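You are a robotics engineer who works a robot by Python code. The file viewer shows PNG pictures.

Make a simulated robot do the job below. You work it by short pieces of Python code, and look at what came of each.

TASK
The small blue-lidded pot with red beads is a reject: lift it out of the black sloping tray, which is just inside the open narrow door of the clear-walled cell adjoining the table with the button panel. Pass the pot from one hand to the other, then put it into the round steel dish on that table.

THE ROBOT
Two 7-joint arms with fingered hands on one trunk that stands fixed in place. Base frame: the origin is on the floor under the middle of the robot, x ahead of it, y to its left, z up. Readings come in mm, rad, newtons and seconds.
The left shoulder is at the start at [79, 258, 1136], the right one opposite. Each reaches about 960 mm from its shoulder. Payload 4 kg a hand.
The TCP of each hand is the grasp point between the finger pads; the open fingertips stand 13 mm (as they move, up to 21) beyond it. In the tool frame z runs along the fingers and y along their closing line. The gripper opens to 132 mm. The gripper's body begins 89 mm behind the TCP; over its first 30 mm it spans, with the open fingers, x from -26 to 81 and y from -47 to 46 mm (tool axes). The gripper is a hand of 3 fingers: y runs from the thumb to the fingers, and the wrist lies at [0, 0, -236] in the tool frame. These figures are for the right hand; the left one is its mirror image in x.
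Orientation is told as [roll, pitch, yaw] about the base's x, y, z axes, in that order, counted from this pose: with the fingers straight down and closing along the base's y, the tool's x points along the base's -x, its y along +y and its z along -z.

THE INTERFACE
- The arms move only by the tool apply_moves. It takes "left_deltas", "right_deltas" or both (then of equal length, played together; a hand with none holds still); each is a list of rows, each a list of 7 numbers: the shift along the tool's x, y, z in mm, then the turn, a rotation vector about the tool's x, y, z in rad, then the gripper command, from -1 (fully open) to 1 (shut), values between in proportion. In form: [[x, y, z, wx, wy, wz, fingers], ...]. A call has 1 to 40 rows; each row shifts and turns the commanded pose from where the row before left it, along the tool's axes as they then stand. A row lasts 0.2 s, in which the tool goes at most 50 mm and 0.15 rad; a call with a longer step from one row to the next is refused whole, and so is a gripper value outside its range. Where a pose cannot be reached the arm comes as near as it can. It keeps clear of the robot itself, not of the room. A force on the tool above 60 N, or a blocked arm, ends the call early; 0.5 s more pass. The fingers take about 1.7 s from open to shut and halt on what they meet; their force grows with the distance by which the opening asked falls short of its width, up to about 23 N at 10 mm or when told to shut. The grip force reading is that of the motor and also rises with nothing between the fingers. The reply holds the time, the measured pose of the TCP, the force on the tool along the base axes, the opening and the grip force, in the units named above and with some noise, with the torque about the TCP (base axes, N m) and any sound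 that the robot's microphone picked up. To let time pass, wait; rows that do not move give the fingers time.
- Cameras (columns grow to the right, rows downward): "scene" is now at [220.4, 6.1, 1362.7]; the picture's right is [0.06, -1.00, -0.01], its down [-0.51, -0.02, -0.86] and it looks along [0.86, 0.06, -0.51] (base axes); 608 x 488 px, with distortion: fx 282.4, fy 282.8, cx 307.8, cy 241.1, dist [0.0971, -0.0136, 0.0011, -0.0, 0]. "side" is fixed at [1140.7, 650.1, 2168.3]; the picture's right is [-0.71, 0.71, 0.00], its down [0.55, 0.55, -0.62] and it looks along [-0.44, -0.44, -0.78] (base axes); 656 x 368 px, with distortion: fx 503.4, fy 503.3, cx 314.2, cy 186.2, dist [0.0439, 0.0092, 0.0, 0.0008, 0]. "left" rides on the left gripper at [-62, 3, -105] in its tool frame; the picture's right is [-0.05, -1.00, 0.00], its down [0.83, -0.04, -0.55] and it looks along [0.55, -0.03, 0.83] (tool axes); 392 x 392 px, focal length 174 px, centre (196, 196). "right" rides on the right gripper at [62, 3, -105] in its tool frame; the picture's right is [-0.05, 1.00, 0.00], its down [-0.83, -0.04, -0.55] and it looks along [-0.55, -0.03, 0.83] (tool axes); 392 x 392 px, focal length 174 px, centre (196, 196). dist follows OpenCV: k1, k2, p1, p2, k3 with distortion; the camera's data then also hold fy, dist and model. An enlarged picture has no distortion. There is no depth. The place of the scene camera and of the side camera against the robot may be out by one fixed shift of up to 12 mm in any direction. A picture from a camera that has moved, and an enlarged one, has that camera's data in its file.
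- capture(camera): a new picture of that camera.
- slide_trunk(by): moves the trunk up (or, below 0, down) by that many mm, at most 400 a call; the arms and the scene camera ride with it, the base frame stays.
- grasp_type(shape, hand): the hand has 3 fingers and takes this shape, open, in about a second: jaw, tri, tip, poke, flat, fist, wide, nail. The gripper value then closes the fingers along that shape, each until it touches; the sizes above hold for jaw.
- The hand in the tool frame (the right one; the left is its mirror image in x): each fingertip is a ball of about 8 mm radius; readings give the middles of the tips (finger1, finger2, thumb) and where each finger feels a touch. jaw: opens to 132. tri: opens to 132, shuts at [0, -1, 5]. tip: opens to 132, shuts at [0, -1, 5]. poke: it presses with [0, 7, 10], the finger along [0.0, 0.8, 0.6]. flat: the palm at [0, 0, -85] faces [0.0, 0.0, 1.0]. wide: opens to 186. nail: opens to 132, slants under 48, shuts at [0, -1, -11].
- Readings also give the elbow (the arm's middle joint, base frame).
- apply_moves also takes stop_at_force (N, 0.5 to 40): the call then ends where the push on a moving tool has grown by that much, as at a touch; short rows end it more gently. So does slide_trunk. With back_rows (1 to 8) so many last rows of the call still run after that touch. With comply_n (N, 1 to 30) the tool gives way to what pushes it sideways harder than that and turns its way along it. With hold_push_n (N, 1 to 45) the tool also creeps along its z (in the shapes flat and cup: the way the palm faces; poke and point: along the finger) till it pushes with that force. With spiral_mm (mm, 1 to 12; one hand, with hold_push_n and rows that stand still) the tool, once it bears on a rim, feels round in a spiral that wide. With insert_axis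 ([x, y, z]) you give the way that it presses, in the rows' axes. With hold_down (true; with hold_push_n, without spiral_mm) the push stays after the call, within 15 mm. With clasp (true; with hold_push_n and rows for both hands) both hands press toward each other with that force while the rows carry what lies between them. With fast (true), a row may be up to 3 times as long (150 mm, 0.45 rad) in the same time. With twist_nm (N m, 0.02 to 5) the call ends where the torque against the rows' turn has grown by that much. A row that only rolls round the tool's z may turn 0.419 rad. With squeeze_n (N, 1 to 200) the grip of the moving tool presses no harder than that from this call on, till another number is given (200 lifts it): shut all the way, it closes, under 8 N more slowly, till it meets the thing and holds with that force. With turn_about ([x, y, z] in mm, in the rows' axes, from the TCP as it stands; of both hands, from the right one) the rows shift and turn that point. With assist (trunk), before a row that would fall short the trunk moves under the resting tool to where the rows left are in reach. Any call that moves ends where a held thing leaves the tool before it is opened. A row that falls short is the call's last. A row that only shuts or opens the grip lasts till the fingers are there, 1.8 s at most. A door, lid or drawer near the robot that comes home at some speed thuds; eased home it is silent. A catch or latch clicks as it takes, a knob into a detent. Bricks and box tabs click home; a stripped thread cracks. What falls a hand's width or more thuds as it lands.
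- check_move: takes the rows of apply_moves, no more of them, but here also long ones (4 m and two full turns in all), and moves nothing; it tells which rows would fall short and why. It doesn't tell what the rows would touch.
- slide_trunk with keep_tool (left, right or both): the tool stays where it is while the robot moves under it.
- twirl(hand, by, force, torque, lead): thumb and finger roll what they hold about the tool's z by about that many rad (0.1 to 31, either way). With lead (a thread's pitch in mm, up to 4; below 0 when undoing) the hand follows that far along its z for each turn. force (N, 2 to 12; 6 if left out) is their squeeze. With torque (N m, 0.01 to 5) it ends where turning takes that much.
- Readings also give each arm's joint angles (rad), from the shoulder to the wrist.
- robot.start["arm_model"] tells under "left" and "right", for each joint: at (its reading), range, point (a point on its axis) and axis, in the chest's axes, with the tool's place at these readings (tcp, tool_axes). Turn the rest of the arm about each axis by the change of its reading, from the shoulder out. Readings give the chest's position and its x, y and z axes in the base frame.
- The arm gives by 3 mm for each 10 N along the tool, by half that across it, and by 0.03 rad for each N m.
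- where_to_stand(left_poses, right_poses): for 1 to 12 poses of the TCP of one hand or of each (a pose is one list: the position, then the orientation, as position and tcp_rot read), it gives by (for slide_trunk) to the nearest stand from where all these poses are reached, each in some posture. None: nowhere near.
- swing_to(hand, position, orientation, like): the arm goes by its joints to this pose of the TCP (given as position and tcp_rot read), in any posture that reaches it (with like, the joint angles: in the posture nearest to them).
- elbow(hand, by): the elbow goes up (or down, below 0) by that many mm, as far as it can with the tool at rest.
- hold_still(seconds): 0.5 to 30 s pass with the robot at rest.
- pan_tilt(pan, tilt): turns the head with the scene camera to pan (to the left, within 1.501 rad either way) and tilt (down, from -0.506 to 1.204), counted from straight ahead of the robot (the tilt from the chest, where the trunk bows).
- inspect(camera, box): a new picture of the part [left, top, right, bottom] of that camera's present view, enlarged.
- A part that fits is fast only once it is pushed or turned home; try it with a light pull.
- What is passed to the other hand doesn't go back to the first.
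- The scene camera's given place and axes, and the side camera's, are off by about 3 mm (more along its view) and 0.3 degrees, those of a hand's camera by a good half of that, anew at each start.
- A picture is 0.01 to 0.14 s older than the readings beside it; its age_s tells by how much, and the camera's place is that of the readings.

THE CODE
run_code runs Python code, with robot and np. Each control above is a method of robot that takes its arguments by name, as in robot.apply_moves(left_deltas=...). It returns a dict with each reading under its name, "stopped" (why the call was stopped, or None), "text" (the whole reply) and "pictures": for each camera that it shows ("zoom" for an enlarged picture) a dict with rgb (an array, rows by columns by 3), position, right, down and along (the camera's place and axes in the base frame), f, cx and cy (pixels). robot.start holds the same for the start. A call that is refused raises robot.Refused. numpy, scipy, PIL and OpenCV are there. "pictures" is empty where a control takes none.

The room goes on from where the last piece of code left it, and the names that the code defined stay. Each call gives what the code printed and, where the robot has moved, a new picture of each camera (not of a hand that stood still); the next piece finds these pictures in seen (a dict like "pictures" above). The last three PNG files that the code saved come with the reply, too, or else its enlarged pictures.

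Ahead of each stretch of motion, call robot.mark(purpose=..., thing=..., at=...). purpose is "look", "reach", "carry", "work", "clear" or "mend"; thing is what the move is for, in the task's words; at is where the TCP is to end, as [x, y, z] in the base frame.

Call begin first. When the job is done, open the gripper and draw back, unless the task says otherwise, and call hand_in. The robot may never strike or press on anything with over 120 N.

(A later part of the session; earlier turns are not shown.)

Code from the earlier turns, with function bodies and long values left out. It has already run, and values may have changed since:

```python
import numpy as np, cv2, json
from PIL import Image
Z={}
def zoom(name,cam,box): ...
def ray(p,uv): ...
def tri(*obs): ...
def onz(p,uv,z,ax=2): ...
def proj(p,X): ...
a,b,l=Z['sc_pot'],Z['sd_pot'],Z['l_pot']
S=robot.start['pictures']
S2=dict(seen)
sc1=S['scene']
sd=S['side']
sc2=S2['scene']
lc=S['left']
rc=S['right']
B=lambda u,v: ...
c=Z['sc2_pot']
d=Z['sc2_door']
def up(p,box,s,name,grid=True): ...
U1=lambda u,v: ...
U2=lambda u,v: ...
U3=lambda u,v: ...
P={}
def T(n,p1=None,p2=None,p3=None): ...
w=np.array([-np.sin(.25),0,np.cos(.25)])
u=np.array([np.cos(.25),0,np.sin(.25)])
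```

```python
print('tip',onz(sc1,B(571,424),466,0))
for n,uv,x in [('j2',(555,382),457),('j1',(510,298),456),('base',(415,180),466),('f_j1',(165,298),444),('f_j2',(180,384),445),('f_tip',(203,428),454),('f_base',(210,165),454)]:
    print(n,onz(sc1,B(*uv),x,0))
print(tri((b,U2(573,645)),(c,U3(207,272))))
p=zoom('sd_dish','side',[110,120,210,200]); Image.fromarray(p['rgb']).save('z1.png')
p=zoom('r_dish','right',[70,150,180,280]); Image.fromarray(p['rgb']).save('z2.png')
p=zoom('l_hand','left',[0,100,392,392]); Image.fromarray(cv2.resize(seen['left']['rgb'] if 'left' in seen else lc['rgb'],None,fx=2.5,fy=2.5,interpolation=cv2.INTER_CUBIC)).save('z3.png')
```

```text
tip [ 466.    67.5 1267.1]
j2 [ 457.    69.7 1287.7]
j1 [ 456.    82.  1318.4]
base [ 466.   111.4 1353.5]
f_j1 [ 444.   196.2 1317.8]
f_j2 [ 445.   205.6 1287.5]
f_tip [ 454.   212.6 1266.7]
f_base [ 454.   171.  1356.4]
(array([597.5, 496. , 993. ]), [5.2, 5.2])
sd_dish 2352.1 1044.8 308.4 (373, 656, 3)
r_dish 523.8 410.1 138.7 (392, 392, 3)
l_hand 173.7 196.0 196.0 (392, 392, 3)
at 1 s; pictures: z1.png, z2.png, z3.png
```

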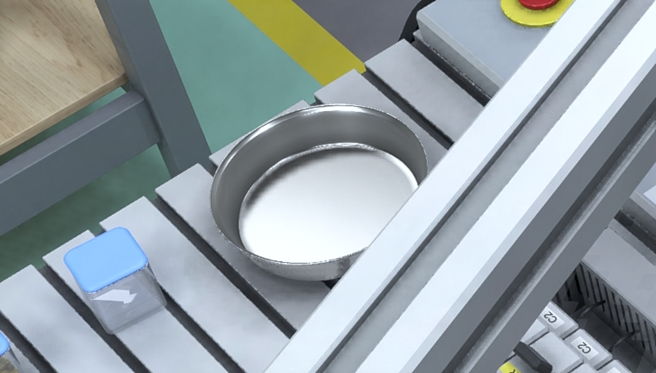

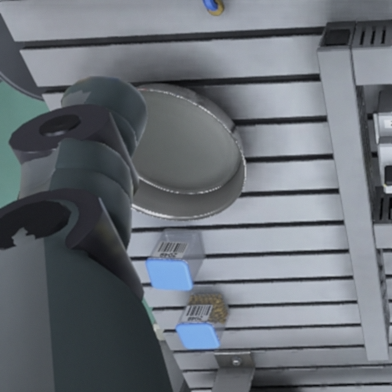

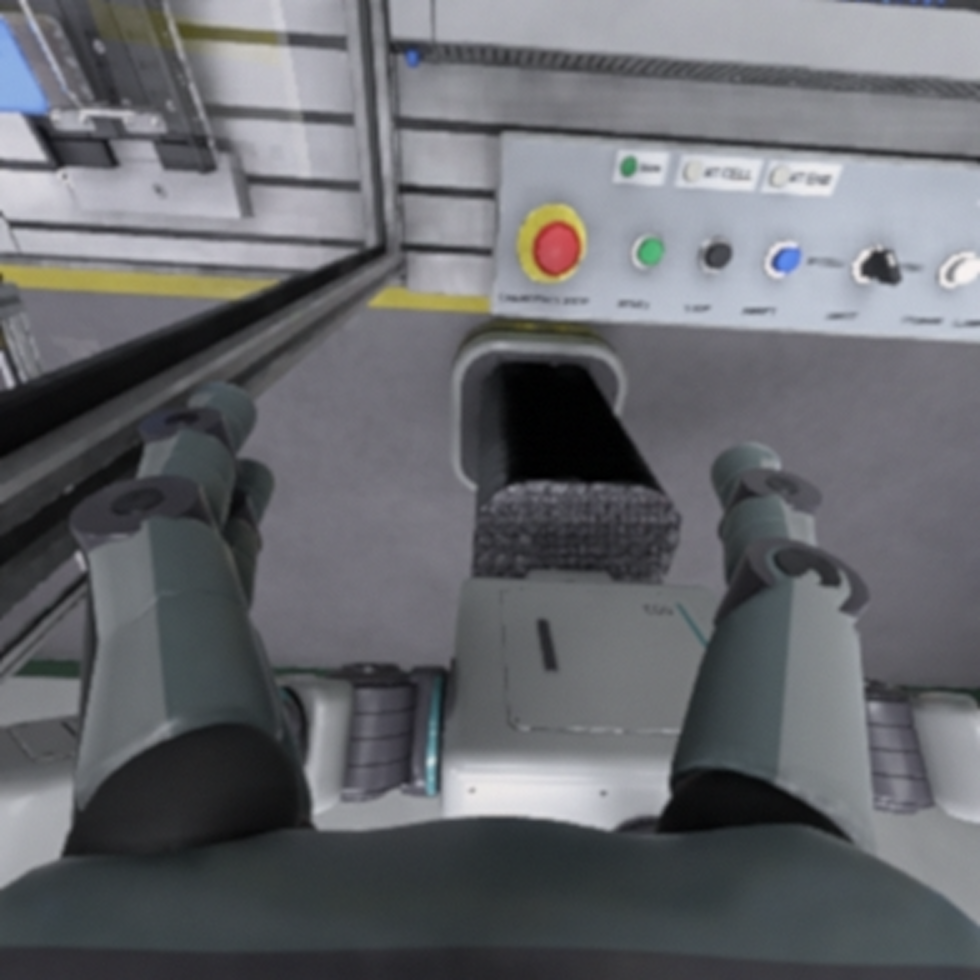

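```python
p=zoom('l_pan','left',[190,30,392,140]); Image.fromarray(cv2.resize(p['rgb'],None,fx=2,fy=2,interpolation=cv2.INTER_CUBIC)).save('z1.png')
p=zoom('r_pan','right',[200,60,392,150]); Image.fromarray(cv2.resize(p['rgb'],None,fx=2,fy=2,interpolation=cv2.INTER_CUBIC)).save('z2.png')
p=zoom('sd_pan','side',[220,130,360,240]); Image.fromarray(p['rgb']).save('z3.png')
def blob(p,uv,kind,rad=14):
    im=p['rgb'].astype(float);u,v=int(uv[0]),int(uv[1])
    sub=im[max(v-rad,0):v+rad+1,max(u-rad,0):u+rad+1];R,G,Bl=sub[...,0],sub[...,1],sub[...,2]
    s={'g':G-np.maximum(R,Bl),'b':Bl-np.maximum(R,G),'r':R-np.maximum(G,Bl),'y':np.minimum(R,G)-Bl}[kind]
    m=s>0.5*s.max();vv,uu=np.nonzero(m)
    return (uu.mean()+max(u-rad,0),vv.mean()+max(v-rad,0))
F={}
F['estop']=[('sc1',blob(sc1,(267,356),'r',18)),('sc2',blob(sc2,(519,390),'r',25)),('sd',blob(sd,(335,216),'r')),('lc',blob(lc,(222,98),'r')),('rc',blob(rc,(379,98),'r',18))]
F['green']=[('sc1',blob(sc1,(322,371),'g')),('lc',blob(lc,(259,100),'g')),('rc',blob(rc,(321,100),'g'))]
F['blue']=[('sc1',blob(sc1,(399,376),'b')),('sd',blob(sd,(287,184),'b',8)),('lc',blob(lc,(314,104),'b')),('rc',blob(rc,(259,103),'b'))]
F['yellow']=[('sc1',blob(sc1,(558,389),'y',18)),('sd',blob(sd,(242,147),'y',8)),('rc',blob(rc,(151,109),'y'))]
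F['p49']=[('sc1',blob(sc1,(537,248),'b',16)),('sd',blob(sd,(112,176),'b',12)),('rc',blob(rc,(116,241),'b',9))]
F['p48']=[('sc1',blob(sc1,(510,228),'b',14)),('sd',blob(sd,(81,194),'b',12)),('rc',blob(rc,(126,261),'b',9))]
print(F)
```

```text
l_pan 337.1 11.6 380.4 (392, 392, 3)
r_pan 354.6 -8.2 381.8 (392, 392, 3)
sd_pan 1707.4 410.0 190.4 (373, 656, 3)
{'estop': [('sc1', (np.float64(266.8901098901099), np.float64(356.6967032967033))), ('sc2', (np.float64(518.218818380744), np.float64(392.12363238512035))), ('sd', (np.float64(334.3272727272727), np.float64(215.37272727272727))), ('lc', (np.float64(221.84326018808778), np.float64(98.73667711598746))), ('rc', (np.float64(378.8263888888889), np.float64(98.4699074074074)))], 'green': [('sc1', (np.float64(321.34328358208955), np.float64(370.34328358208955))), ('lc', (np.float64(259.43283582089555), np.float64(100.28358208955224))), ('rc', (np.float64(321.1758241758242), np.float64(100.02197802197801)))], 'blue': [('sc1', (np.float64(398.8238636363636), np.float64(374.89204545454544))), ('sd', (np.float64(286.5), np.float64(182.5))), ('lc', (np.float64(314.33720930232556), np.float64(103.55813953488372))), ('rc', (np.float64(259.7543859649123), np.float64(103.49122807017544)))], 'yellow': [('sc1', (np.float64(558.0961538461538), np.float64(387.875))), ('sd', (np.float64(241.14285714285714), np.float64(146.1904761904762))), ('rc', (np.float64(150.71875), np.float64(109.96875)))], 'p49': [('sc1', (np.float64(535.4113207547169), np.float64(247.5320754716981))), ('sd', (np.float64(111.7280701754386), np.float64(175.60087719298247))), ('rc', (np.float64(115.66190476190476), np.float64(240.07142857142858)))], 'p48': [('sc1', (np.float64(511.0048309178744), np.float64(227.36231884057972))), ('sd', (np.float64(80.55909090909091), np.float64(194.0818181818182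))), ('rc', (np.float64(125.08053691275168), np.float64(260.8523489932886)))]}
at 1 s; pictures: z1.png, z2.png, z3.png
```

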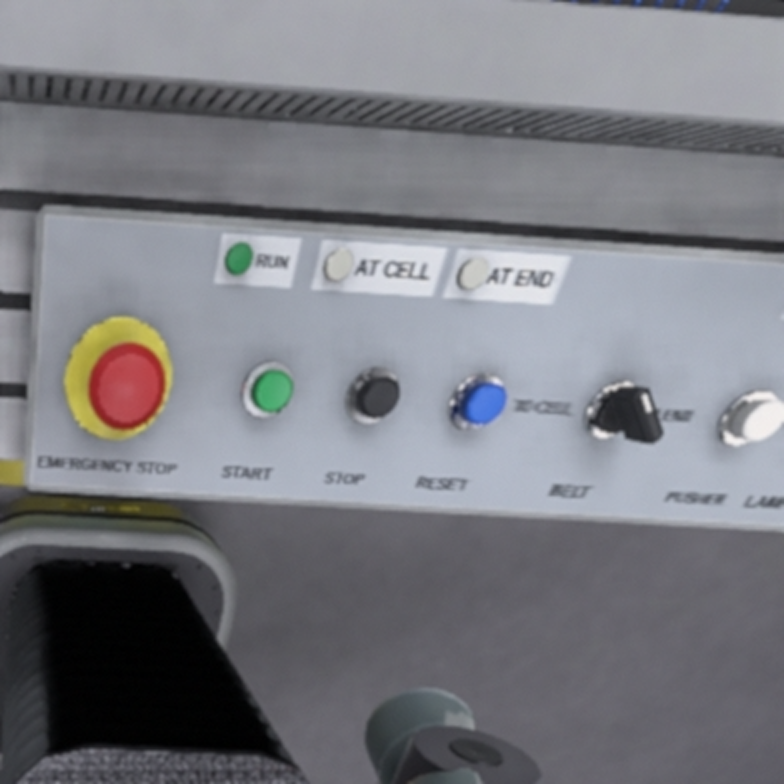

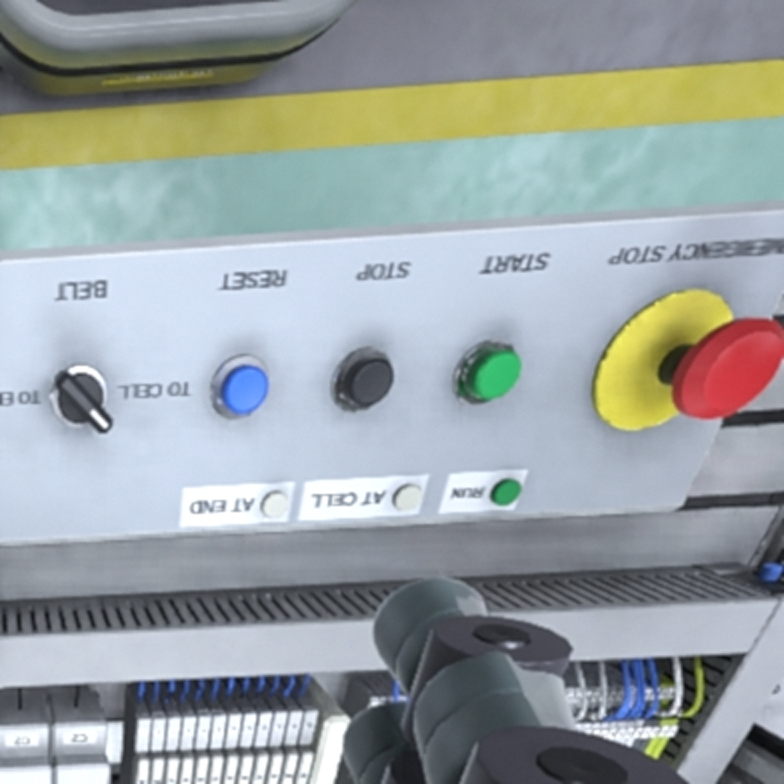

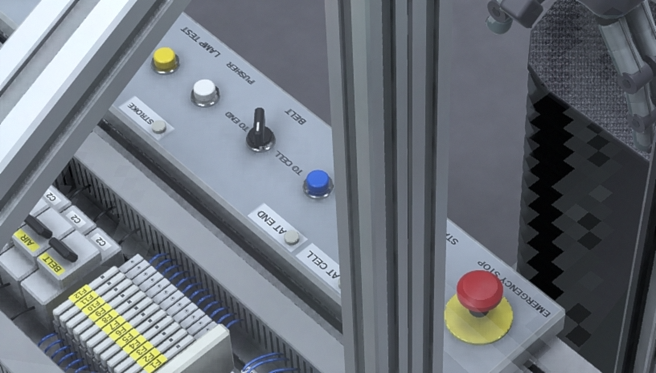

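```python
from scipy.optimize import least_squares
from scipy.spatial.transform import Rotation as Ro
CAM={'sc1':sc1,'sc2':sc2,'sd':sd,'lc':lc,'rc':rc}
grp={'sc1':0,'sc2':0,'sd':1,'lc':2,'rc':3}
OBS=[] # name, cam dict, group, uv, sigma(px)
for n,L in F.items():
    for cn,uv in L: OBS.append((n,CAM[cn],grp[cn],np.array(uv,float)+0.5,0.6 if n!='estop' else 1.2))
def add(n,*L):
    for p,g,uv,s in L: OBS.append((n,p,g,np.array(uv,float),s))
add('bolt',(Z['sc_tray'],0,(241.5,358.5),1.2),(b,1,U2(463,184),2),(c,0,(264,405),2),(l,2,(224.5,272.5),2))
add('lid',(a,0,U1(392,305),2),(b,1,U2(463,392),2),(c,0,U3(398,255),2))
add('riv1',(a,0,U1(1068,517),1.5),(b,1,U2(120,433),1.5),(c,0,U3(765,577),1.5),(l,2,(140.5,66),2))
add('riv3',(a,0,U1(795,215),1.5),(b,1,U2(258,827),1.5),(c,0,U3(607,267),1.5))
add('scrR1',(a,0,U1(850,840),2),(c,0,U3(585,773),2),(l,2,(184,173),2))
add('scrR2',(a,0,U1(1045,842),2),(c,0,U3(717,828),2),(l,2,(222,174),2))
add('atend',(Z['l_pan'],2,(236,137),1.2),(Z['r_pan'],3,(137,252),1.2),(Z['sd_pan'],1,(292,237),1.5),(sc1,0,B(825,763),1))
FIX={'thumbL':np.array([466.0,75.4,1257.3])}
add('thumbL',(sc1,0,B(571,424),2))
def corr(p,x6):
    q=dict(p);R=Ro.from_rotvec(x6[3:]).as_matrix()
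    Mx=np.array([p['right'],p['down'],p['along']]).T
    M2=Mx@R
    q['position']=np.array(p['position'])+x6[:3];q['right'],q['down'],q['along']=M2.T
    return q
def bundle(OBS,ng=4):
    names=sorted({o[0] for o in OBS if o[0] not in FIX})
    X0=np.array([tri(*[(o[1],o[3]) for o in OBS if o[0]==n])[0] for n in names])
    def res(x):
        C=x[:6*ng].reshape(ng,6);sh=x[6*ng:6*ng+3];X=dict(zip(names,x[6*ng+3:].reshape(-1,3)));X.update(FIX)
        r=[]
        for n,p,g,uv,s in OBS:
            x6=C[g].copy()
            if g<2: x6[:3]+=sh
            r+=list((proj(corr(p,x6),X[n])[0]-uv)/s)
        for g in range(ng):
            r+=list(C[g,:3]/(3 if g<2 else 1.5))+list(C[g,3:]/(0.004 if g<2 else 0.003))
        r+=list(sh/7)
        return np.array(r)
    s=least_squares(res,np.r_[np.zeros(6*ng+3),X0.ravel()],loss='soft_l1')
    C=s.x[:6*ng].reshape(ng,6).copy();sh=s.x[6*ng:6*ng+3];C[:2,:3]+=sh
    return C,dict(zip(names,s.x[6*ng+3:].reshape(-1,3))),s
C,X,s=bundle(OBS)
np.set_printoptions(suppress=True,precision=3,linewidth=160)
print(C);print({k:v.round(1) for k,v in X.items()});print(np.sqrt(np.mean(s.fun**2)),np.abs(s.fun).max())
# dish
rimS=[(264,262),(272,243),(300,231),(340,229),(400,237),(460,258),(520,293),(555,327),(569,356),(555,379),(510,388),(450,383),(390,366),(330,335),(285,299)]
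rimD=[(211,200),(222,163),(255,129),(300,108),(340,104),(390,114),(420,139),(427,165),(330,261),(290,264),(250,253),(222,231)]
rimR=[(140,90),(170,93),(205,108),(232,133),(245,165),(240,192),(220,210),(190,218),(160,217),(135,208)]
flS=[(280,284),(310,273),(360,276),(420,292),(480,325),(515,365)]
flD=[(240,225),(250,190),(285,160),(330,145),(370,147),(405,165),(416,185)]
flR=[(140,178),(165,190),(195,193),(225,185),(240,165)]
def fitcirc(sets,x0):
    def res(x):
        r=[]
        for p,pts in sets:
            for uv in pts:
                o,d=ray(p,uv);Q=o+d*(x[2]-o[2])/d[2];r.append(np.hypot(Q[0]-x[0],Q[1]-x[1])-x[3])
        return r
    s=least_squares(res,x0);return s.x.round(1),np.std(s.fun).round(2)
cs,cd,cr=corr(Z['sc_dish'],C[0]),corr(Z['sd_dish'],C[1]),corr(Z['r_dish'],C[3])
print('rim',fitcirc([(cs,rimS),(cd,rimD),(cr,rimR)],[730,-470,940,75]))
print('floor',fitcirc([(cs,flS),(cd,flD),(cr,flR)],[730,-470,910,65]))
```

```text
[[-2.359  7.506 -1.002 -0.023 -0.001  0.003]
 [-0.816  6.692 -0.797  0.001  0.001 -0.001]
 [ 0.467  0.091 -0.056  0.001  0.    -0.001]
 [-0.58  -1.062 -0.674  0.003 -0.001 -0.001]]
{'atend': array([555.6, -77.6, 932.1]), 'blue': array([ 497.8, -104.9,  942. ]), 'bolt': array([519.4, 432.4, 925.2]), 'estop': array([498.1, 100.5, 971.2]), 'green': array([497.7,  15.2, 941.8]), 'lid': array([581.7, 465.2, 997.7]), 'p48': array([ 974.4, -509.1,  944. ]), 'p49': array([ 868.9, -509.8,  944.1]), 'riv1': array([600.5, 425.9, 951.1]), 'riv3': array([636.7, 478.9, 958.5]), 'scrR1': array([561.8, 425.4, 945.5]), 'scrR2': array([562.5, 405.5, 945.6]), 'yellow': array([ 498.1, -324.6,  942.6])}
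0.6166890251960183 5.650310971631361
rim (array([ 723.8, -471.9,  941.2,   73.7]), np.float64(1.37))
floor (array([ 724.6, -472.1,  912.9,   62. ]), np.float64(0.99))
at 1 s; pictures: none, as the robot has not moved
```

```python
X2=dict(X);X2.update(FIX)
for n,p,g,uv,sg in OBS:
    print(n,g,round(p['f']),(proj(corr(p,C[g]),X2[n])[0]-uv).round(1), end=' | ')
print()
for n in ['green','blue','estop','atend','yellow','p49','p48']:
    o=[(q[1],q[3]) for q in OBS if q[0]==n]; g=[q[2] for q in OBS if q[0]==n]
    print(n)
    for i in range(len(o)):
        for j in range(i+1,len(o)):
            print('   ',g[i],g[j],tri(o[i],o[j]))
```

```text
estop 0 282 [-0.1 -0.8] | estop 0 282 [-0.5  0.6] | estop 1 503 [-0.1 -0.6] | estop 2 174 [-0.   0.2] | estop 3 174 [-0.1  0.4] | green 0 282 [-0.1 -0. ] | green 2 174 [ 0.1 -0.1] | green 3 174 [-0.  -0.1] | blue 0 282 [-0.1  0.1] | blue 1 503 [-0.  -0.3] | blue 2 174 [ 0.  -0.1] | blue 3 174 [-0.1 -0. ] | yellow 0 282 [-0.3  0.1] | yellow 1 503 [ 0.  -0.5] | yellow 3 174 [-0.3  0. ] | p49 0 282 [ 0.1 -0. ] | p49 1 503 [-0.  0.] | p49 3 174 [0.2 0. ] | p48 0 282 [ 0.3 -0.6] | p48 1 503 [0.1 0.5] | p48 3 174 [-0.  -0.3] | bolt 0 899 [ 0.3 -0.1] | bolt 1 2901 [ 0.5 -0.4] | bolt 0 1729 [-0.8  0.1] | bolt 2 619 [ 0.2 -0.7] | lid 0 1781 [-0.7  0.2] | lid 1 2901 [-0.4  0.1] | lid 0 1729 [ 0.9 -0. ] | riv1 0 1781 [-0.3  0.1] | riv1 1 2901 [0.3 0.3] | riv1 0 1729 [ 0.9 -0.3] | riv1 2 619 [0.5 0.4] | riv3 0 1781 [-1.2 -0. ] | riv3 1 2901 [-0.4  0.1] | riv3 0 1729 [1.2 0.4] | scrR1 0 1781 [0.  0.2] | scrR1 0 1729 [0.5 0. ] | scrR1 2 619 [-0.7  0.3] | scrR2 0 1781 [-0.3 -0. ] | scrR2 0 1729 [0.6 0.3] | scrR2 2 619 [-0.3  0.1] | atend 2 337 [-0.1 -0.1] | atend 3 355 [ 0.  -0.2] | atend 1 1707 [-0.   0.1] | atend 0 282 [ 0.2 -0.1] | thumbL 0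 282 [1.  1.4] | 
green
    0 2 (array([500.2,  13.3, 957. ]), [7.1, 7.1])
    0 3 (array([498.6,   5.9, 962.6]), [1.8, 1.8])
    2 3 (array([498.1,  15.9, 944.6]), [1.4, 1.4])
blue
    0 1 (array([ 506.2, -108.7,  952. ]), [3.8, 3.8])
    0 2 (array([ 499.9, -104.1,  956.9]), [7.4, 7.4])
    0 3 (array([ 497.9, -109.5,  965.1]), [1.3, 1.3])
    1 2 (array([ 495.7, -114.8,  930.7]), [2.4, 2.4])
    1 3 (array([ 501.2, -106.2,  946.9]), [2.7, 2.7])
    2 3 (array([ 498. , -103.7,  944.8]), [1.3, 1.3])
estop
    0 0 (array([528.9,  98.5, 952.2]), [1.0, 1.0])
    0 1 (array([506.5,  95.2, 977.7]), [3.5, 3.5])
    0 2 (array([500.9,  96.4, 984. ]), [6.2, 6.2])
    0 3 (array([498.3,  88.6, 988.9]), [1.8, 1.8])
    0 1 (array([506.7,  98.3, 979.9]), [1.2, 1.2])
    0 2 (array([499.4,  99.7, 988.3]), [3.1, 3.1])
    0 3 (array([500.2,  95. , 983.7]), [3.5, 3.5])
    1 2 (array([499.3,  97.6, 969.9]), [3.2, 3.2])
    1 3 (array([501. ,  97.9, 974.8]), [2.6, 2.6])
    2 3 (array([498.3, 100.6, 973.8]), [0.6, 0.6])
atend
    2 3 (array([555.7, -76.6, 935. ]), [1.3, 1.3])
    2 1 (array([555.3, -84.7, 925.6]), [3.0, 3.0])
    2 0 (array([556.3, -77. , 948.1]), [7.4, 7.4])
    3 1 (array([558.4, -79.4, 937.6]), [2.7, 2.7])
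    3 0 (array([553.2, -83.2, 955.9]), [2.1, 2.1])
    1 0 (array([563.5, -81.5, 943.3]), [3.5, 3.5])
yellow
    0 1 (array([ 506.5, -325.6,  953.8]), [3.8, 3.8])
    0 3 (array([ 496.2, -316.1,  971. ]), [0.4, 0.4])
    1 3 (array([ 501.7, -324.5,  945.3]), [3.3, 3.3])
p49
    0 1 (array([ 873.4, -507.2,  962. ]), [5.3, 5.3])
    0 3 (array([ 816.6, -469.8,  998. ]), [2.7, 2.7])
    1 3 (array([ 871.5, -511.4,  946.5]), [2.5, 2.5])
p48
    0 1 (array([ 977.4, -507.1,  962.9]), [4.7, 4.7])
    0 3 (array([ 912.4, -470. ,  997.3]), [3.4, 3.4])
    1 3 (array([ 976.5, -509.6,  949.1]), [3.0, 3.0])
at 1 s; pictures: none, as the robot has not moved
```

```python
c1,c2,cs_,cl_,cr_=corr(sc1,C[0]),corr(sc2,C[0]),corr(sd,C[1]),corr(lc,C[2]),corr(rc,C[3])
print('bracket screw',tri((cs,(167,75)),(cr,(235,361)),(cs_,B(115,495))))
botS=[(268,318),(300,352),(350,383),(400,404),(460,414),(500,408)];botD=[(262,272),(300,280),(335,279)]
print('outer bottom',fitcirc([(cs,botS),(cd,botD)],[724,-472,900,65]))
print('2049 bottom corner', tri((cd,(113,333)),(cs,(272,203))))
ca,cb,cc,cl=corr(a,C[0]),corr(b,C[1]),corr(c,C[0]),corr(l,C[2])
def T(n,p1=None,p2=None,p3=None):
    obs=[]
    if p1: obs.append((ca,U1(*p1)))
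    if p2: obs.append((cb,U2(*p2)))
    if p3: obs.append((cc,U3(*p3)))
    X_,e=tri(*obs);P[n]=X_;D=X_-P['lid'];print(n,X_,e,'uvw',round(D@u,1),round(D[1],1),round(D@w,1))
T('lid',(392,305),(463,392),(398,255))
T('stopR topL',(632,580),(357,215),(508,522))
T('stopR topR',(1010,582),(155,55),(760,618))
T('stopL topL',(100,575),(650,440),(182,397))
T('rail bend',(665,520),(345,268),(525,480))
T('rivet1',(1068,517),(120,433),(765,577))
T('rivet3',(795,215),(258,827),(607,267))
T('bottom far right',(930,420),(192,565),(684,460))
T('left rail end',None,(573,645),(207,272))
cdo=corr(d if isinstance(d,dict) else Z['sc2_door'],C[0])
print('Rpost',[onz(cdo,uv,893) for uv in [(497,367),(517,377),(530,381),(541,372)]], onz(cs_,B(835,568),893))
print('Lpost',[onz(cdo,uv,893) for uv in [(252,200),(242,208),(229,218)]],onz(cs_,B(1095,778),893))
print('door',[onz(cdo,uv,893) for uv in [(200,228),(45,305),(209,247),(43,335)]])
im=cv2.resize(Z['sc_dish']['rgb'],None,fx=2,fy=2,interpolation=cv2.INTER_CUBIC).copy()
th=np.linspace(0,6.28,80)
for z,r_,col in [(941,73.7,(255,0,0)),(900,64,(0,255,0))]:
    for q in proj(cs,np.c_[724+r_*np.cos(th),-472+r_*np.sin(th),z+0*th]): cv2.circle(im,tuple((q*2).astype(int)),2,col,-1)
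Image.fromarray(im).save('z1.png')
```

```text
bracket screw (array([1086.1, -502. ,  904. ]), [2.8, 0.4, 2.6])
outer bottom (array([ 726.4, -473.3,  912.9,   66.6]), np.float64(0.66))
2049 bottom corner (array([ 889.5, -494. ,  897.5]), [0.7, 0.7])
lid [581.6 465.3 997.7] [0.4, 0.1, 0.3] uvw 0.0 0.0 0.0
stopR topL [562.6 434.2 980.6] [0.6, 0.4, 0.2] uvw -22.6 -31.1 -11.9
stopR topR [563.8 396.9 980.9] [0.8, 0.6, 0.3] uvw -21.4 -68.4 -11.9
stopL topL [560.4 486.2 981. ] [0.5, 0.1, 0.5] uvw -24.7 20.9 -10.9
rail bend [570.7 437.8 980.2] [1.2, 0.9, 0.4] uvw -14.9 -27.5 -14.3
rivet1 [600.4 425.9 951.1] [0.2, 0.1, 0.3] uvw 6.7 -39.4 -49.8
rivet3 [636.6 479.  958.6] [0.5, 0.1, 0.4] uvw 43.6 13.7 -51.5
bottom far right [610.6 446.8 954.6] [0.3, 0.1, 0.2] uvw 17.4 -18.5 -48.9
left rail end [588.1 500.6 978. ] [5.1, 5.1] uvw 1.4 35.3 -20.7
Rpost [array([467.4, 269.8, 893. ]), array([469.6, 251.6, 893. ]), array([473. , 241.4, 893. ]), array([486.2, 238.5, 893. ])] [474.1 259.8 893. ]
Lpost [array([482.3, 647.8, 893. ]), array([464.2, 646. , 893. ]), array([441.9, 644.3, 893. ])] [474.  650.3 893. ]
door [array([407.8, 660.5, 893. ]), array([222.9, 702.7, 893. ]), array([395.1, 620.9, 893. ]), array([204.8, 660.2, 893. ])]
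at 1 s; pictures: z1.png
```

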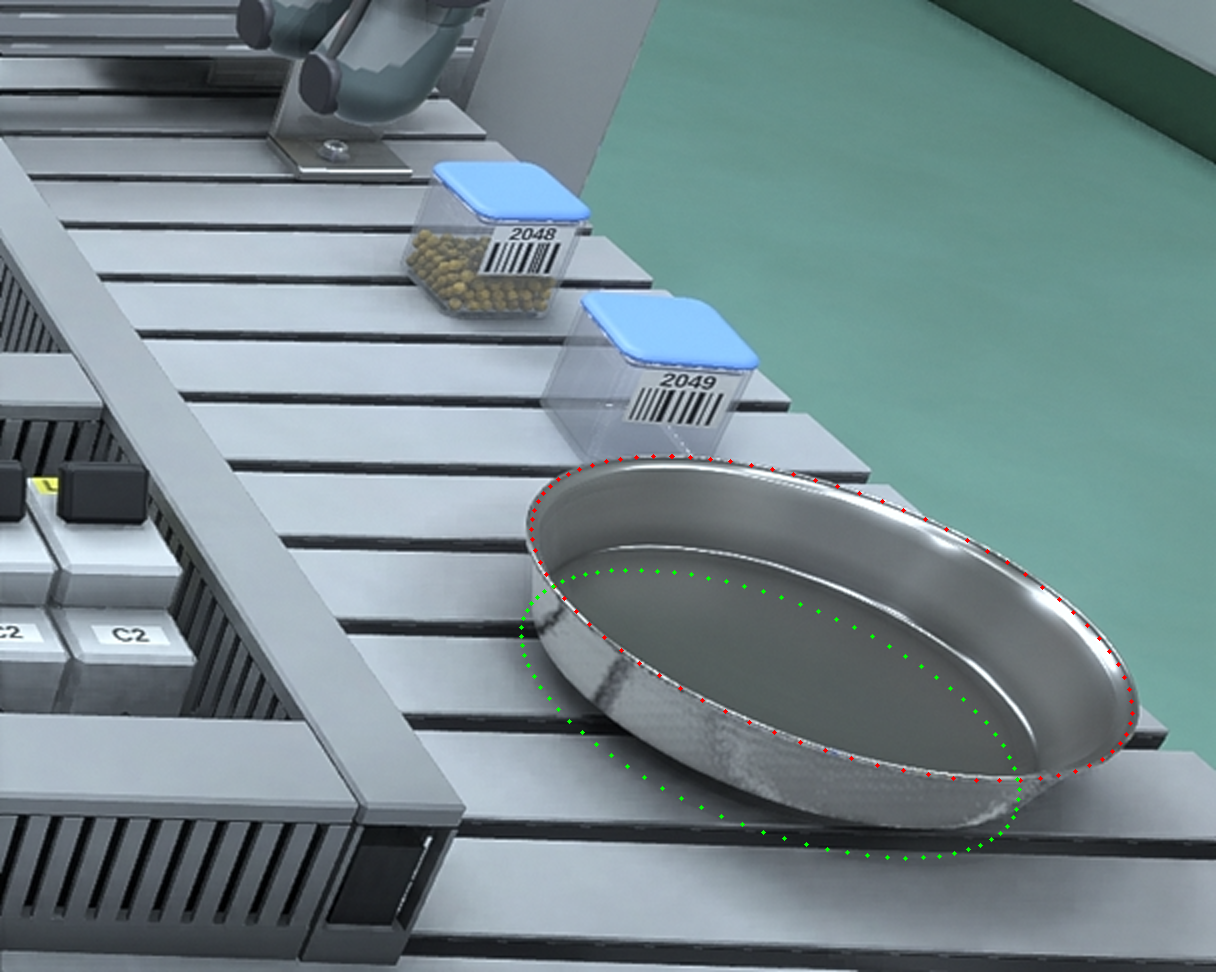

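```python
p=zoom('sd_dish2','side',[125,135,195,190]);q=corr(p,C[1])
im=cv2.resize(p['rgb'],None,fx=2,fy=2,interpolation=cv2.INTER_CUBIC).copy()
def circ(im,cam,x,y,z,r_,col,s=2):
    for k in proj(cam,np.c_[x+r_*np.cos(th),y+r_*np.sin(th),z+0*th]): cv2.circle(im,tuple((k*s).round().astype(int)),1,col,-1)
circ(im,q,724,-472,941,73.7,(255,0,0));circ(im,q,724,-472,913,62,(0,255,0))
Image.fromarray(im).save('z1.png')
p=zoom('r_dish2','right',[95,165,160,235]);q=corr(p,C[3])
im=cv2.resize(p['rgb'],None,fx=2,fy=2,interpolation=cv2.INTER_CUBIC).copy()
circ(im,q,724,-472,941,73.7,(255,0,0));circ(im,q,724,-472,913,62,(0,255,0))
Image.fromarray(im).save('z2.png')
print('rim',fitcirc([(cs,rimS),(cd,rimD)],[730,-470,940,75]),fitcirc([(cd,rimD),(cr,rimR)],[730,-470,940,75]))
for z in (920,930,941):
    for nm,cam,pts in (('s',cs,rimS),('d',cd,rimD),('r',cr,rimR)):
        Q=np.array([onz(cam,uv,z) for uv in pts])
        s_=least_squares(lambda x:np.hypot(Q[:,0]-x[0],Q[:,1]-x[1])-x[2],[724,-472,74]);print(z,nm,s_.x.round(1),np.std(s_.fun).round(2))
print('table edge corners', [ (onz(cd,uv,896)) for uv in [(407,39),(360,70),(308,100),(210,157),(143,196),(31,265)]],[onz(cs,uv,896) for uv in [(435,237),(394,201),(326,141),(583,366),(444,243),(398,207)]])
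```

```text
sd_dish2 3422.5 1371.9 347.2 (373, 656, 3)
r_dish2 972.7 579.6 173.6 (392, 392, 3)
rim (array([ 724.6, -472.2,  941.3,   73.8]), np.float64(0.95)) (array([ 723.5, -473.6,  938.7,   74.4]), np.float64(0.88))
920 s [ 750.2 -497.    77.1] 1.01
920 d [ 717.3 -491.3   75.8] 0.54
920 r [ 736.8 -483.4   76.9] 0.65
930 s [ 738.2 -485.4   75.4] 0.99
930 d [ 720.7 -482.1   75.1] 0.52
930 r [ 729.9 -477.3   75. ] 0.63
941 s [ 724.9 -472.7   73.5] 0.95
941 d [ 724.4 -472.    74.5] 0.53
941 r [ 722.4 -470.5   73. ] 0.6
table edge corners [array([ 579.7, -588.9,  896. ]), array([ 624. , -586.7,  896. ]), array([ 669.4, -588. ,  896. ]), array([ 752.4, -590. ,  896. ]), array([ 807.3, -591.3,  896. ]), array([ 897.6, -590.3,  896. ])] [array([ 851.7, -588.8,  896. ]), array([ 897.1, -587.8,  896. ]), array([ 984.1, -586.3,  896. ]), array([ 720.1, -592.3,  896. ]), array([ 844.6, -590.5,  896. ]), array([ 889.1, -585.9,  896. ])]
at 1 s; pictures: z1.png, z2.png
```

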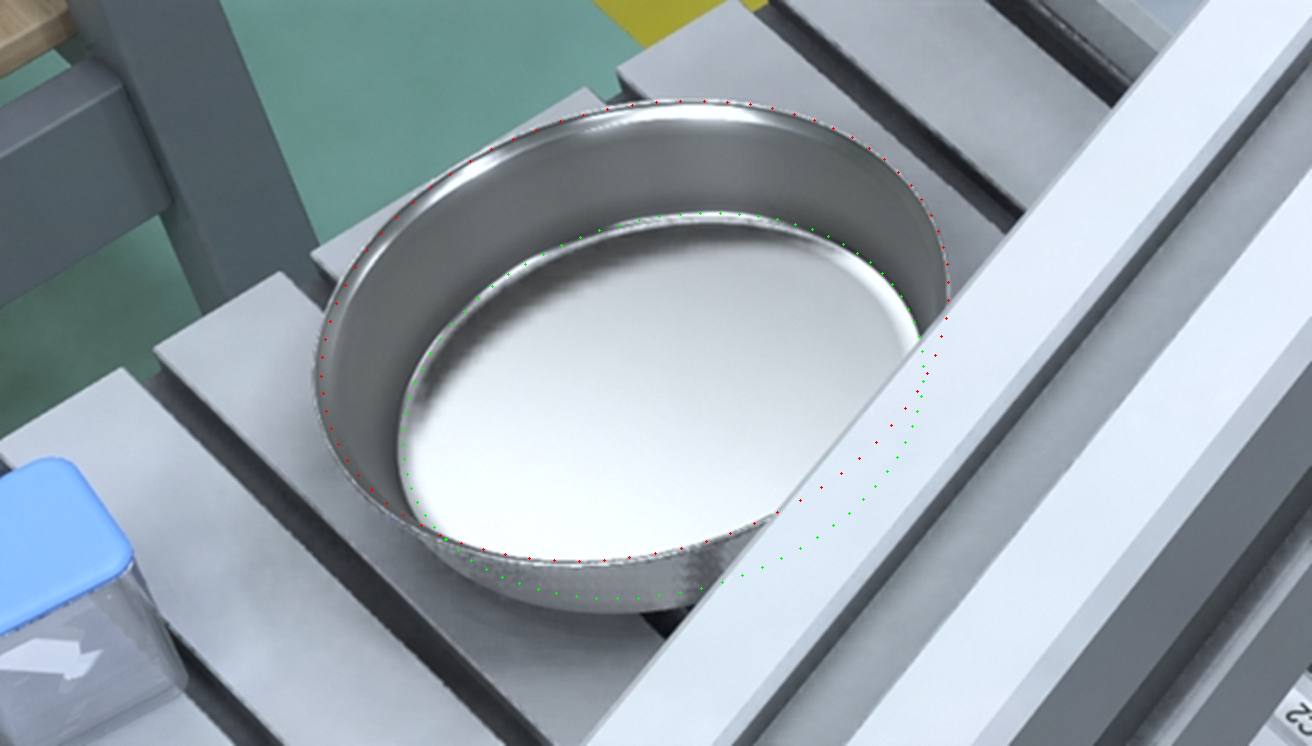

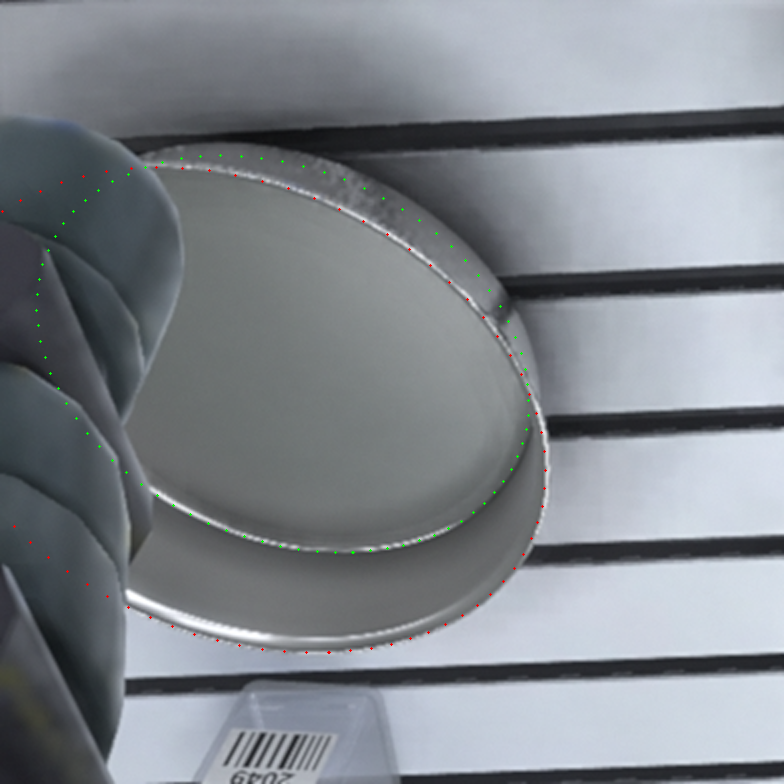

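```python
p=zoom('sd_rh','side',[190,0,300,120]); Image.fromarray(cv2.resize(p['rgb'],None,fx=2,fy=2,interpolation=cv2.INTER_CUBIC)).save('z1.png')
p=zoom('sd_lh','side',[320,50,420,170]); Image.fromarray(cv2.resize(p['rgb'],None,fx=2,fy=2,interpolation=cv2.INTER_CUBIC)).save('z2.png')
L=lambda u,v:(u/2.5-0.3,v/2.5-0.3)
pL=np.array([466.2,150.6,1261.2]);R0=np.diag([-1.,1,-1])
for n,o in [('th j1',[(c1,B(510,298))]),('th j2',[(c1,B(555,382))])]:
    pass
def tool(X_): return (R0.T@(X_-pL)).round(1)
for n,cam,uv,x in [('th tip',c1,B(571,424),0),('th j1',c1,B(510,298),10),('th j2',c1,B(555,382),9),('th base',c1,B(415,180),0),
                   ('f j1',c1,B(165,298),22),('f j2',c1,B(180,384),21),('f tip',c1,B(203,428),12),('f base',c1,B(210,165),12),
                   ('th j1',cl_,L(803,568),-10),('th j2',cl_,L(782,488),-9),('f j1',cl_,L(140,503),-22),('f j2',cl_,L(178,421),-21)]:
    print(n,tool(onz(cam,uv,466.2-x,0)))
```

```text
sd_rh 1576.7 544.2 579.8 (373, 656, 3)
sd_lh 1570.2 154.3 423.4 (373, 656, 3)
th tip [  0.  -74.3   2.6]
th j1 [ 10.  -60.  -50.2]
th j2 [  9.  -72.2 -18.8]
th base [  0.  -30.6 -85.8]
f j1 [ 22.   56.1 -50. ]
f j2 [ 21.   66.3 -19. ]
f tip [12.  73.7  2.5]
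f base [ 12.   29.8 -89. ]
th j1 [-10.  -54.9 -47.8]
th j2 [ -9.  -67.7 -19.3]
f j1 [-22.   53.5 -52.6]
f j2 [-21.   65.6 -23.2]
at 1 s; pictures: z1.png, z2.png
```

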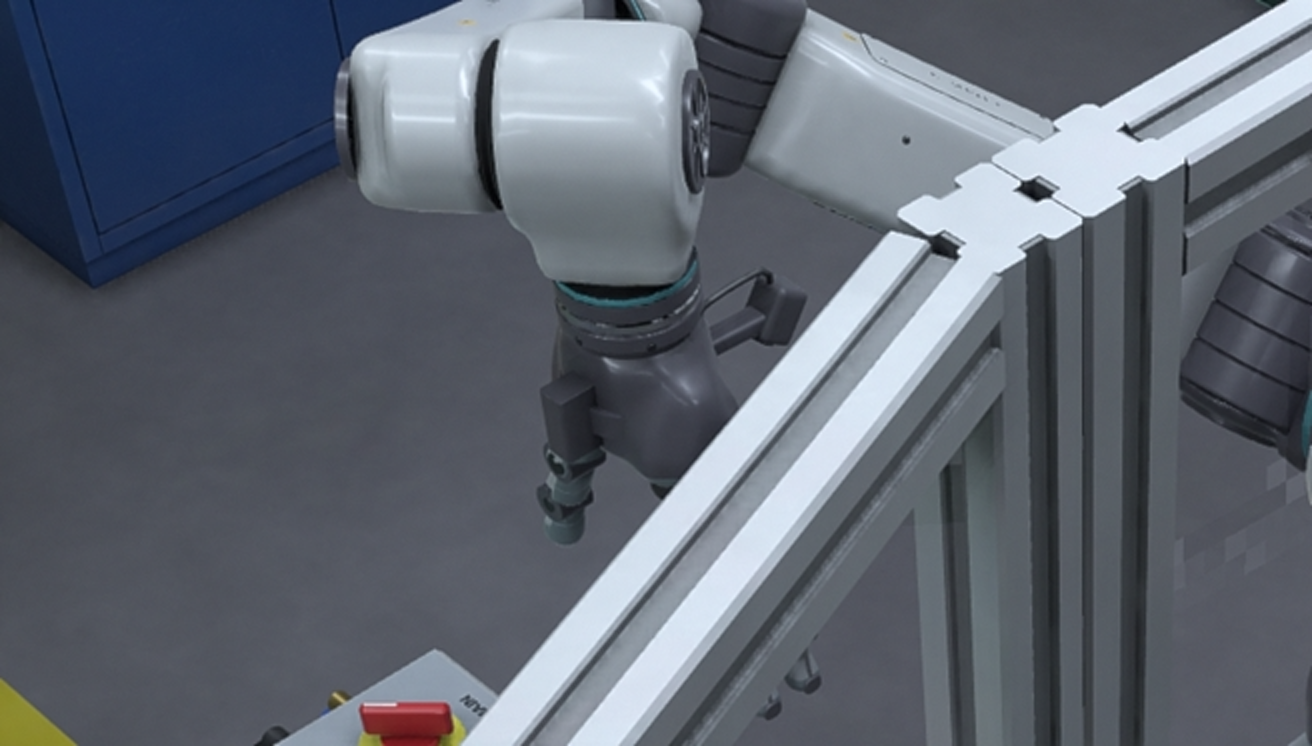

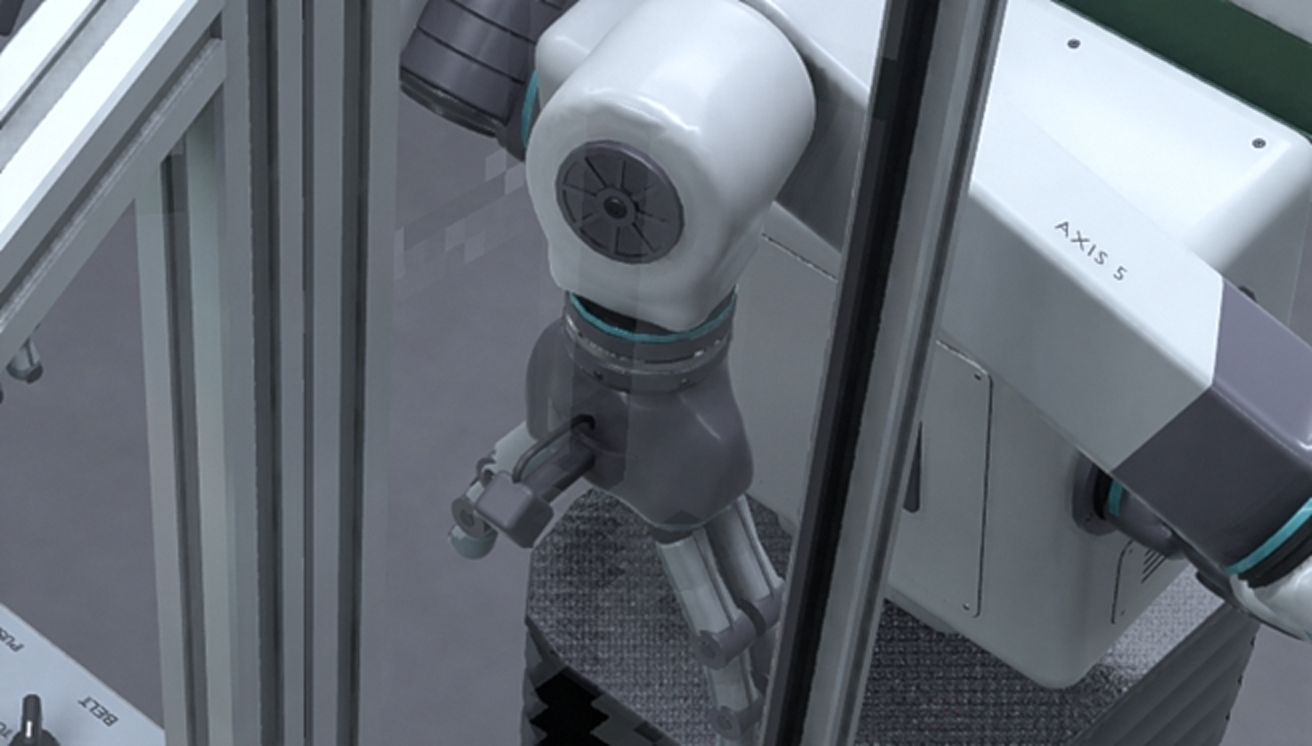

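```python
def finger2d(W):
    yt=W/2+8.5; zt=5+8*(1-((yt-41)/33)**2)
    base=np.array([30.,-88]);tip=np.array([yt,zt]);ch=tip-base;Lc=np.linalg.norm(ch);e=ch/Lc;n=np.array([e[1],-e[0]])
    off=np.sqrt(max(103.8**2-Lc**2,0))*0.45
    return [base,base+e*Lc*0.44+n*off,base+e*Lc*0.75+n*off*0.75,tip]
def hand_spheres(W,side,wrist=True):
    S_=[];ch=finger2d(W);rad=[11,11,9.5,8]
    for x,sg in ((12,1),(-12,1),(0,-1)):
        for i in range(3):
            for t in np.linspace(0,1,6):
                q=ch[i]*(1-t)+ch[i+1]*t;S_.append([x,sg*q[0],q[1],rad[i]*(1-t)+rad[i+1]*t])
    for x in np.linspace(-20,20,5):
        for y in np.linspace(-38,38,9):
            for z in np.linspace(-93,-130,5): S_.append([x,y,z,8])
    for x in np.linspace(30,72,6): S_.append([x,3,-108,9])
    for y in (-7,13):
        for z in (-98,-116): S_.append([72,y,z,9])
    for z in (-100,-115,-130): S_.append([-38,0,z,11])
    if wrist:
        for z in (-150,-170): S_.append([0,0,z,36])
        for z in (-205,-240): S_.append([0,0,z,55])
    S_=np.array(S_,float)
    if side=='left': S_[:,0]*=-1
    return S_
def place(S_,R,p): return np.c_[S_[:,:3]@R.T+p,S_[:,3]]
def sdist(A,B_):
    D=np.linalg.norm(A[:,None,:3]-B_[None,:,:3],axis=2)-A[:,None,3]-B_[None,:,3];return D.min()
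def RX(t): return Ro.from_rotvec([t,0,0]).as_matrix()
def RY(t): return Ro.from_rotvec([0,t,0]).as_matrix()
def RZ(t): return Ro.from_rotvec([0,0,t]).as_matrix()
D2=np.pi/180
def left_in_pot(al,roll,u0=0):
    R=RX(-roll*D2)@RY(-al*D2)@R0
    ch=finger2d(45);tt=np.array([0,-ch[3][0],ch[3][1]])
    p=np.array([u0,-30.5,-4.5])-R@tt
    return R,p
def right_in_pot(be,sidev,camup,v0,w0):
    # approach from sidev*v
    z=np.array([0,-sidev*np.sin(be*D2),-np.cos(be*D2)]);x=np.array([0,-sidev*np.cos(be*D2),np.sin(be*D2)])*(1 if camup else -1)
    R=np.c_[x,np.cross(z,x),z];p=np.array([0,sidev*v0,w0])-z*12
    return R,p
def dish_clear(R,p,shift,sidev):
    H=place(hand_spheres(56,'right'),R,p);H[:,2]+=50; H[:,1]-=sidev*shift
    prof=np.array([(r_,h) for r_,h in zip(np.r_[np.linspace(0,45,10),np.linspace(45,62,5),np.linspace(62,74,10)],np.r_[np.zeros(10),np.linspace(0,14,5),np.linspace(14,43,10)])])
    rr=np.hypot(H[:,0],H[:,1]);D=np.hypot(rr[:,None]-prof[:,0],H[:,2][:,None]-prof[:,1])-H[:,3][:,None]
    return D.min(),(H[:,2]-H[:,3]).min()
for al,roll in ((0,0),(0,8),(20,5),(35,7),(45,9),(60,10)):
    RL,pL_=left_in_pot(al,roll,-3)
    HL=np.r_[place(hand_spheres(45,'left'),RL,pL_),place(hand_spheres(57,'left'),RL,pL_)]
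    for sidev in (-1,1):
        for camup in (True,False):
            out=[]
            for be in (20,30,40,50,55,60):
                R,p=right_in_pot(be,sidev,camup,3,-22)
                HR=np.r_[place(hand_spheres(45,'right'),R,p),place(hand_spheres(62,'right'),R,p)]
                out.append('%d:%5.1f'%(be,sdist(HL,HR)))
            print(al,roll,sidev,camup,*out)
for be in (20,30,40,45,50,55,60):
    print(be,[np.round(dish_clear(*right_in_pot(be,-1,cu,3,-22),sh,-1),0) for cu in (True,False) for sh in (0,12)])
```

```text
0 0 -1 True 20:-26.3 30:-14.5 40:-12.7 50:-10.9 55: -2.1 60:  8.7
0 0 -1 False 20:-26.3 30:-17.1 40: -8.0 50:  6.5 55: 13.0 60: 17.3
0 0 1 True 20:-27.3 30:-16.6 40:-15.3 50:-13.0 55: -3.7 60:  6.3
0 0 1 False 20:-27.3 30:-16.6 40: -6.4 50:  6.1 55:  7.5 60:  7.7
0 8 -1 True 20:-15.7 30:-12.7 40:-11.9 50:  1.9 55: 12.3 60: 19.4
0 8 -1 False 20:-15.3 30:-11.5 40:  2.9 50: 14.5 55: 15.2 60: 16.0
0 8 1 True 20:-57.1 30:-19.4 40:-16.4 50:-14.3 55:-14.9 60: -7.6
0 8 1 False 20:-57.1 30:-19.4 40:-15.5 50: -2.5 55:  5.7 60:  7.2
20 5 -1 True 20:-16.8 30: -8.1 40: -1.6 50:  1.5 55: 10.0 60: 14.8
20 5 -1 False 20:-18.4 30:-13.8 40: -6.8 50:  1.7 55:  5.7 60:  8.7
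20 5 1 True 20:-16.9 30:-17.1 40:-19.0 50:-15.7 55:-10.7 60: -7.9
20 5 1 False 20:-16.4 30:-18.4 40:-16.3 50: -7.6 55: -4.2 60: -0.6
35 7 -1 True 20:-16.6 30:-18.5 40: -7.6 50:  1.0 55:  5.1 60:  8.9
35 7 -1 False 20:-19.1 30:-17.8 40:-17.6 50: -7.6 55: -3.6 60:  0.9
35 7 1 True 20:-17.9 30:-17.0 40:-16.9 50:-16.3 55:-17.8 60:-17.5
35 7 1 False 20:-13.5 30:-17.3 40:-16.9 50:-16.6 55:-14.2 60:-10.6
45 9 -1 True 20:-11.2 30:-19.4 40:-12.7 50: -3.4 55:  0.3 60:  4.0
45 9 -1 False 20:-19.7 30:-12.0 40:-20.2 50:-13.1 55: -8.9 60: -5.0
45 9 1 True 20:-14.1 30:-18.5 40:-19.0 50:-17.8 55:-15.4 60:-15.1
45 9 1 False 20:-14.1 30:-12.7 40:-18.0 50:-17.1 55:-20.2 60:-17.7
60 10 -1 True 20: -4.5 30:-13.8 40:-19.3 50:-12.5 55: -8.4 60: -4.6
60 10 -1 False 20:-15.4 30:-18.3 40:-11.7 50:-19.0 55:-18.4 60:-14.9
60 10 1 True 20: -5.7 30:-14.8 40:-16.8 50:-17.2 55:-18.0 60:-18.5
60 10 1 False 20:  4.9 30: -3.7 40:-12.7 50:-17.5 55:-14.2 60:-14.3
20 [array([14., 15.]), array([15., 15.]), array([14., 15.]), array([15., 15.])]
30 [array([13., 13.]), array([13., 13.]), array([13., 13.]), array([13., 13.])]
40 [array([ 8., 12.]), array([12., 12.]), array([ 8., 12.]), array([12., 12.])]
45 [array([ 5., 11.]), array([11., 11.]), array([ 5., 11.]), array([11., 11.])]
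50 [array([ 1., 10.]), array([ 7., 10.]), array([ 1., 10.]), array([ 7., 10.])]
55 [array([-3., 10.]), array([ 3., 10.]), array([-3., 10.]), array([ 3., 10.])]
60 [array([-8.,  9.]), array([-1.,  9.]), array([-8.,  9.]), array([-1.,  9.])]
at 1 s; pictures: none, as the robot has not moved
```

```python
def plane(p,uv1,uv2):
    o,d1=ray(p,uv1);_,d2=ray(p,uv2);n=np.cross(d1,d2);n/=np.linalg.norm(n);return n,n@o
def line_at(planes,x):
    A=np.array([n[1:] for n,_ in planes]);bb=np.array([k-n[0]*x for n,k in planes]);s=np.linalg.lstsq(A,bb,rcond=None)[0];return np.r_[x,s]
def uvw(X_): D=X_-P['lid'];return np.array([D@u,D[1],D@w]).round(1)
pl=[plane(ca,U1(600,0),U1(522,115)),plane(cc,U3(583,0),U3(472,135)),plane(cb,U2(568,650),U2(252,995))]
for x in (585,600,650): print('left rail',uvw(line_at(pl,x)))
pl=[plane(ca,U1(1000,0),U1(668,510)),plane(cc,U3(945,0),U3(528,475)),plane(cb,U2(340,272),U2(0,612))]
for x in (585,600,650): print('mid rail',uvw(line_at(pl,x)))
# lid outline fit
def lidmask(p):
    im=p['rgb'].astype(float);s=im[...,2]-im[...,0];m=(s>75)&(im[...,2]>170)
    n,lab,st,_=cv2.connectedComponentsWithStats(m.astype(np.uint8));k=1+np.argmax(st[1:,4]);return (lab==k).astype(np.uint8)
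def lidpts(hw,rc_,tk,rt):
    pts=[]
    for sx,sy,a0 in ((1,1,0),(-1,1,90),(-1,-1,180),(1,-1,270)):
        for t in np.linspace(a0,a0+90,9)*D2:
            for dz,dr in ((-tk,0),(-rt,0),(-rt*.3,-rt*.3),(0,-rt)):
                pts.append([sx*(hw-rc_)+(rc_+dr)*np.cos(t),sy*(hw-rc_)+(rc_+dr)*np.sin(t),dz])
    return np.array(pts)
ang=np.linspace(0,2*np.pi,48,endpoint=False);DIR=np.c_[np.cos(ang),np.sin(ang)]
def support(p):
    m=lidmask(p);ct=max(cv2.findContours(m,cv2.RETR_EXTERNAL,cv2.CHAIN_APPROX_NONE)[0],key=len)[:,0,:].astype(float)+0.5
    return (ct@DIR.T).max(0)+0.5
sup=[(q,support(q)) for q in (ca,cb,cc)]
def res(x):
    R=Ro.from_rotvec(x[3:6]).as_matrix();Q=lidpts(*x[6:10])@R.T+x[:3]
    return np.concatenate([(proj(q,Q)@DIR.T).max(0)-s_ for q,s_ in sup])
s_=least_squares(res,np.r_[P['lid'],0,-.25,0,22,7,4,2]);print(s_.x,np.std(s_.fun));LID=s_.x.copy()
AM=robot.start['arm_model']
def fk(side,q,chest_p,chest_R):
    m=AM[side];Rr=np.eye(3);t=np.zeros(3);pts=[];axs=[]
    for i in range(7):
        pt=Rr@np.array(m['point'][i])+t;ax=Rr@np.array(m['axis'][i]);pts.append(pt);axs.append(ax)
        Ri=Ro.from_rotvec(ax/np.linalg.norm(ax)*(q[i]-m['at'][i])).as_matrix()
        Rr=Ri@Rr;t=Ri@(t-pt)+pt
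    tcp=Rr@np.array(m['tcp'])+t;Rt=Rr@np.array(m['tool_axes']).T
    return chest_R@tcp+chest_p,chest_R@Rt,np.array(pts)@chest_R.T+chest_p,np.array(axs)@chest_R.T
st=robot.start;CP=np.array(st['chest position']);CR=np.array(st['chest axes']).T
for sde in ('left','right'):
    o=fk(sde,st[sde+'_joint angles'],CP,CR);print(o[0],o[1],o[2],o[3],sep='\n')
```

```text
left rail [ -4.5  29.8 -31.2]
left rail [ 11.   30.3 -31.2]
left rail [ 62.7  31.8 -31. ]
mid rail [ -0.4 -26.9 -15.4]
mid rail [ 14.9 -26.6 -16. ]
mid rail [ 66.  -25.7 -17.8]
[581.412 465.585 997.961  -0.02   -0.208   0.023  22.455   7.228   1.905   1.165] 0.8774195064587906
[ 460.853  151.13  1262.311]
[[-1.    -0.002  0.002]
 [-0.002  1.     0.001]
 [-0.002  0.001 -1.   ]]
[[  79.121  184.103 1135.141]
 [  79.1    257.703 1135.065]
 [ 140.094  321.664 1185.776]
 [ 293.484  446.915 1321.162]
 [ 340.762  356.839 1390.742]
 [ 460.323  150.843 1498.666]
 [ 460.479  150.91  1443.666]]
[[-0.    -1.     0.   ]
 [-0.64   0.     0.769]
 [-0.598 -0.628 -0.498]
 [ 0.719 -0.147 -0.679]
 [-0.223  0.877 -0.426]
 [-0.969 -0.247 -0.003]
 [-0.002 -0.001  1.   ]]
[ 509.559 -233.158 1229.651]
[[-1.    -0.     0.005]
 [-0.     1.    -0.001]
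 [-0.005 -0.001 -1.   ]]
[[  79.142 -185.197 1135.128]
 [  79.142 -258.697 1135.106]
 [ 135.093 -331.518 1179.308]
 [ 284.879 -479.374 1294.163]
 [ 380.182 -433.258 1357.334]
 [ 508.339 -233.011 1465.971]
 [ 508.583 -233.068 1410.971]]
[[-0.    -1.     0.   ]
 [ 0.619 -0.    -0.785]
 [ 0.549 -0.715  0.433]
 [-0.571  0.057  0.819]
 [ 0.676  0.598  0.43 ]
 [-0.661  0.75  -0.004]
 [ 0.005 -0.001 -1.   ]]
at 1 s; pictures: none, as the robot has not moved
```

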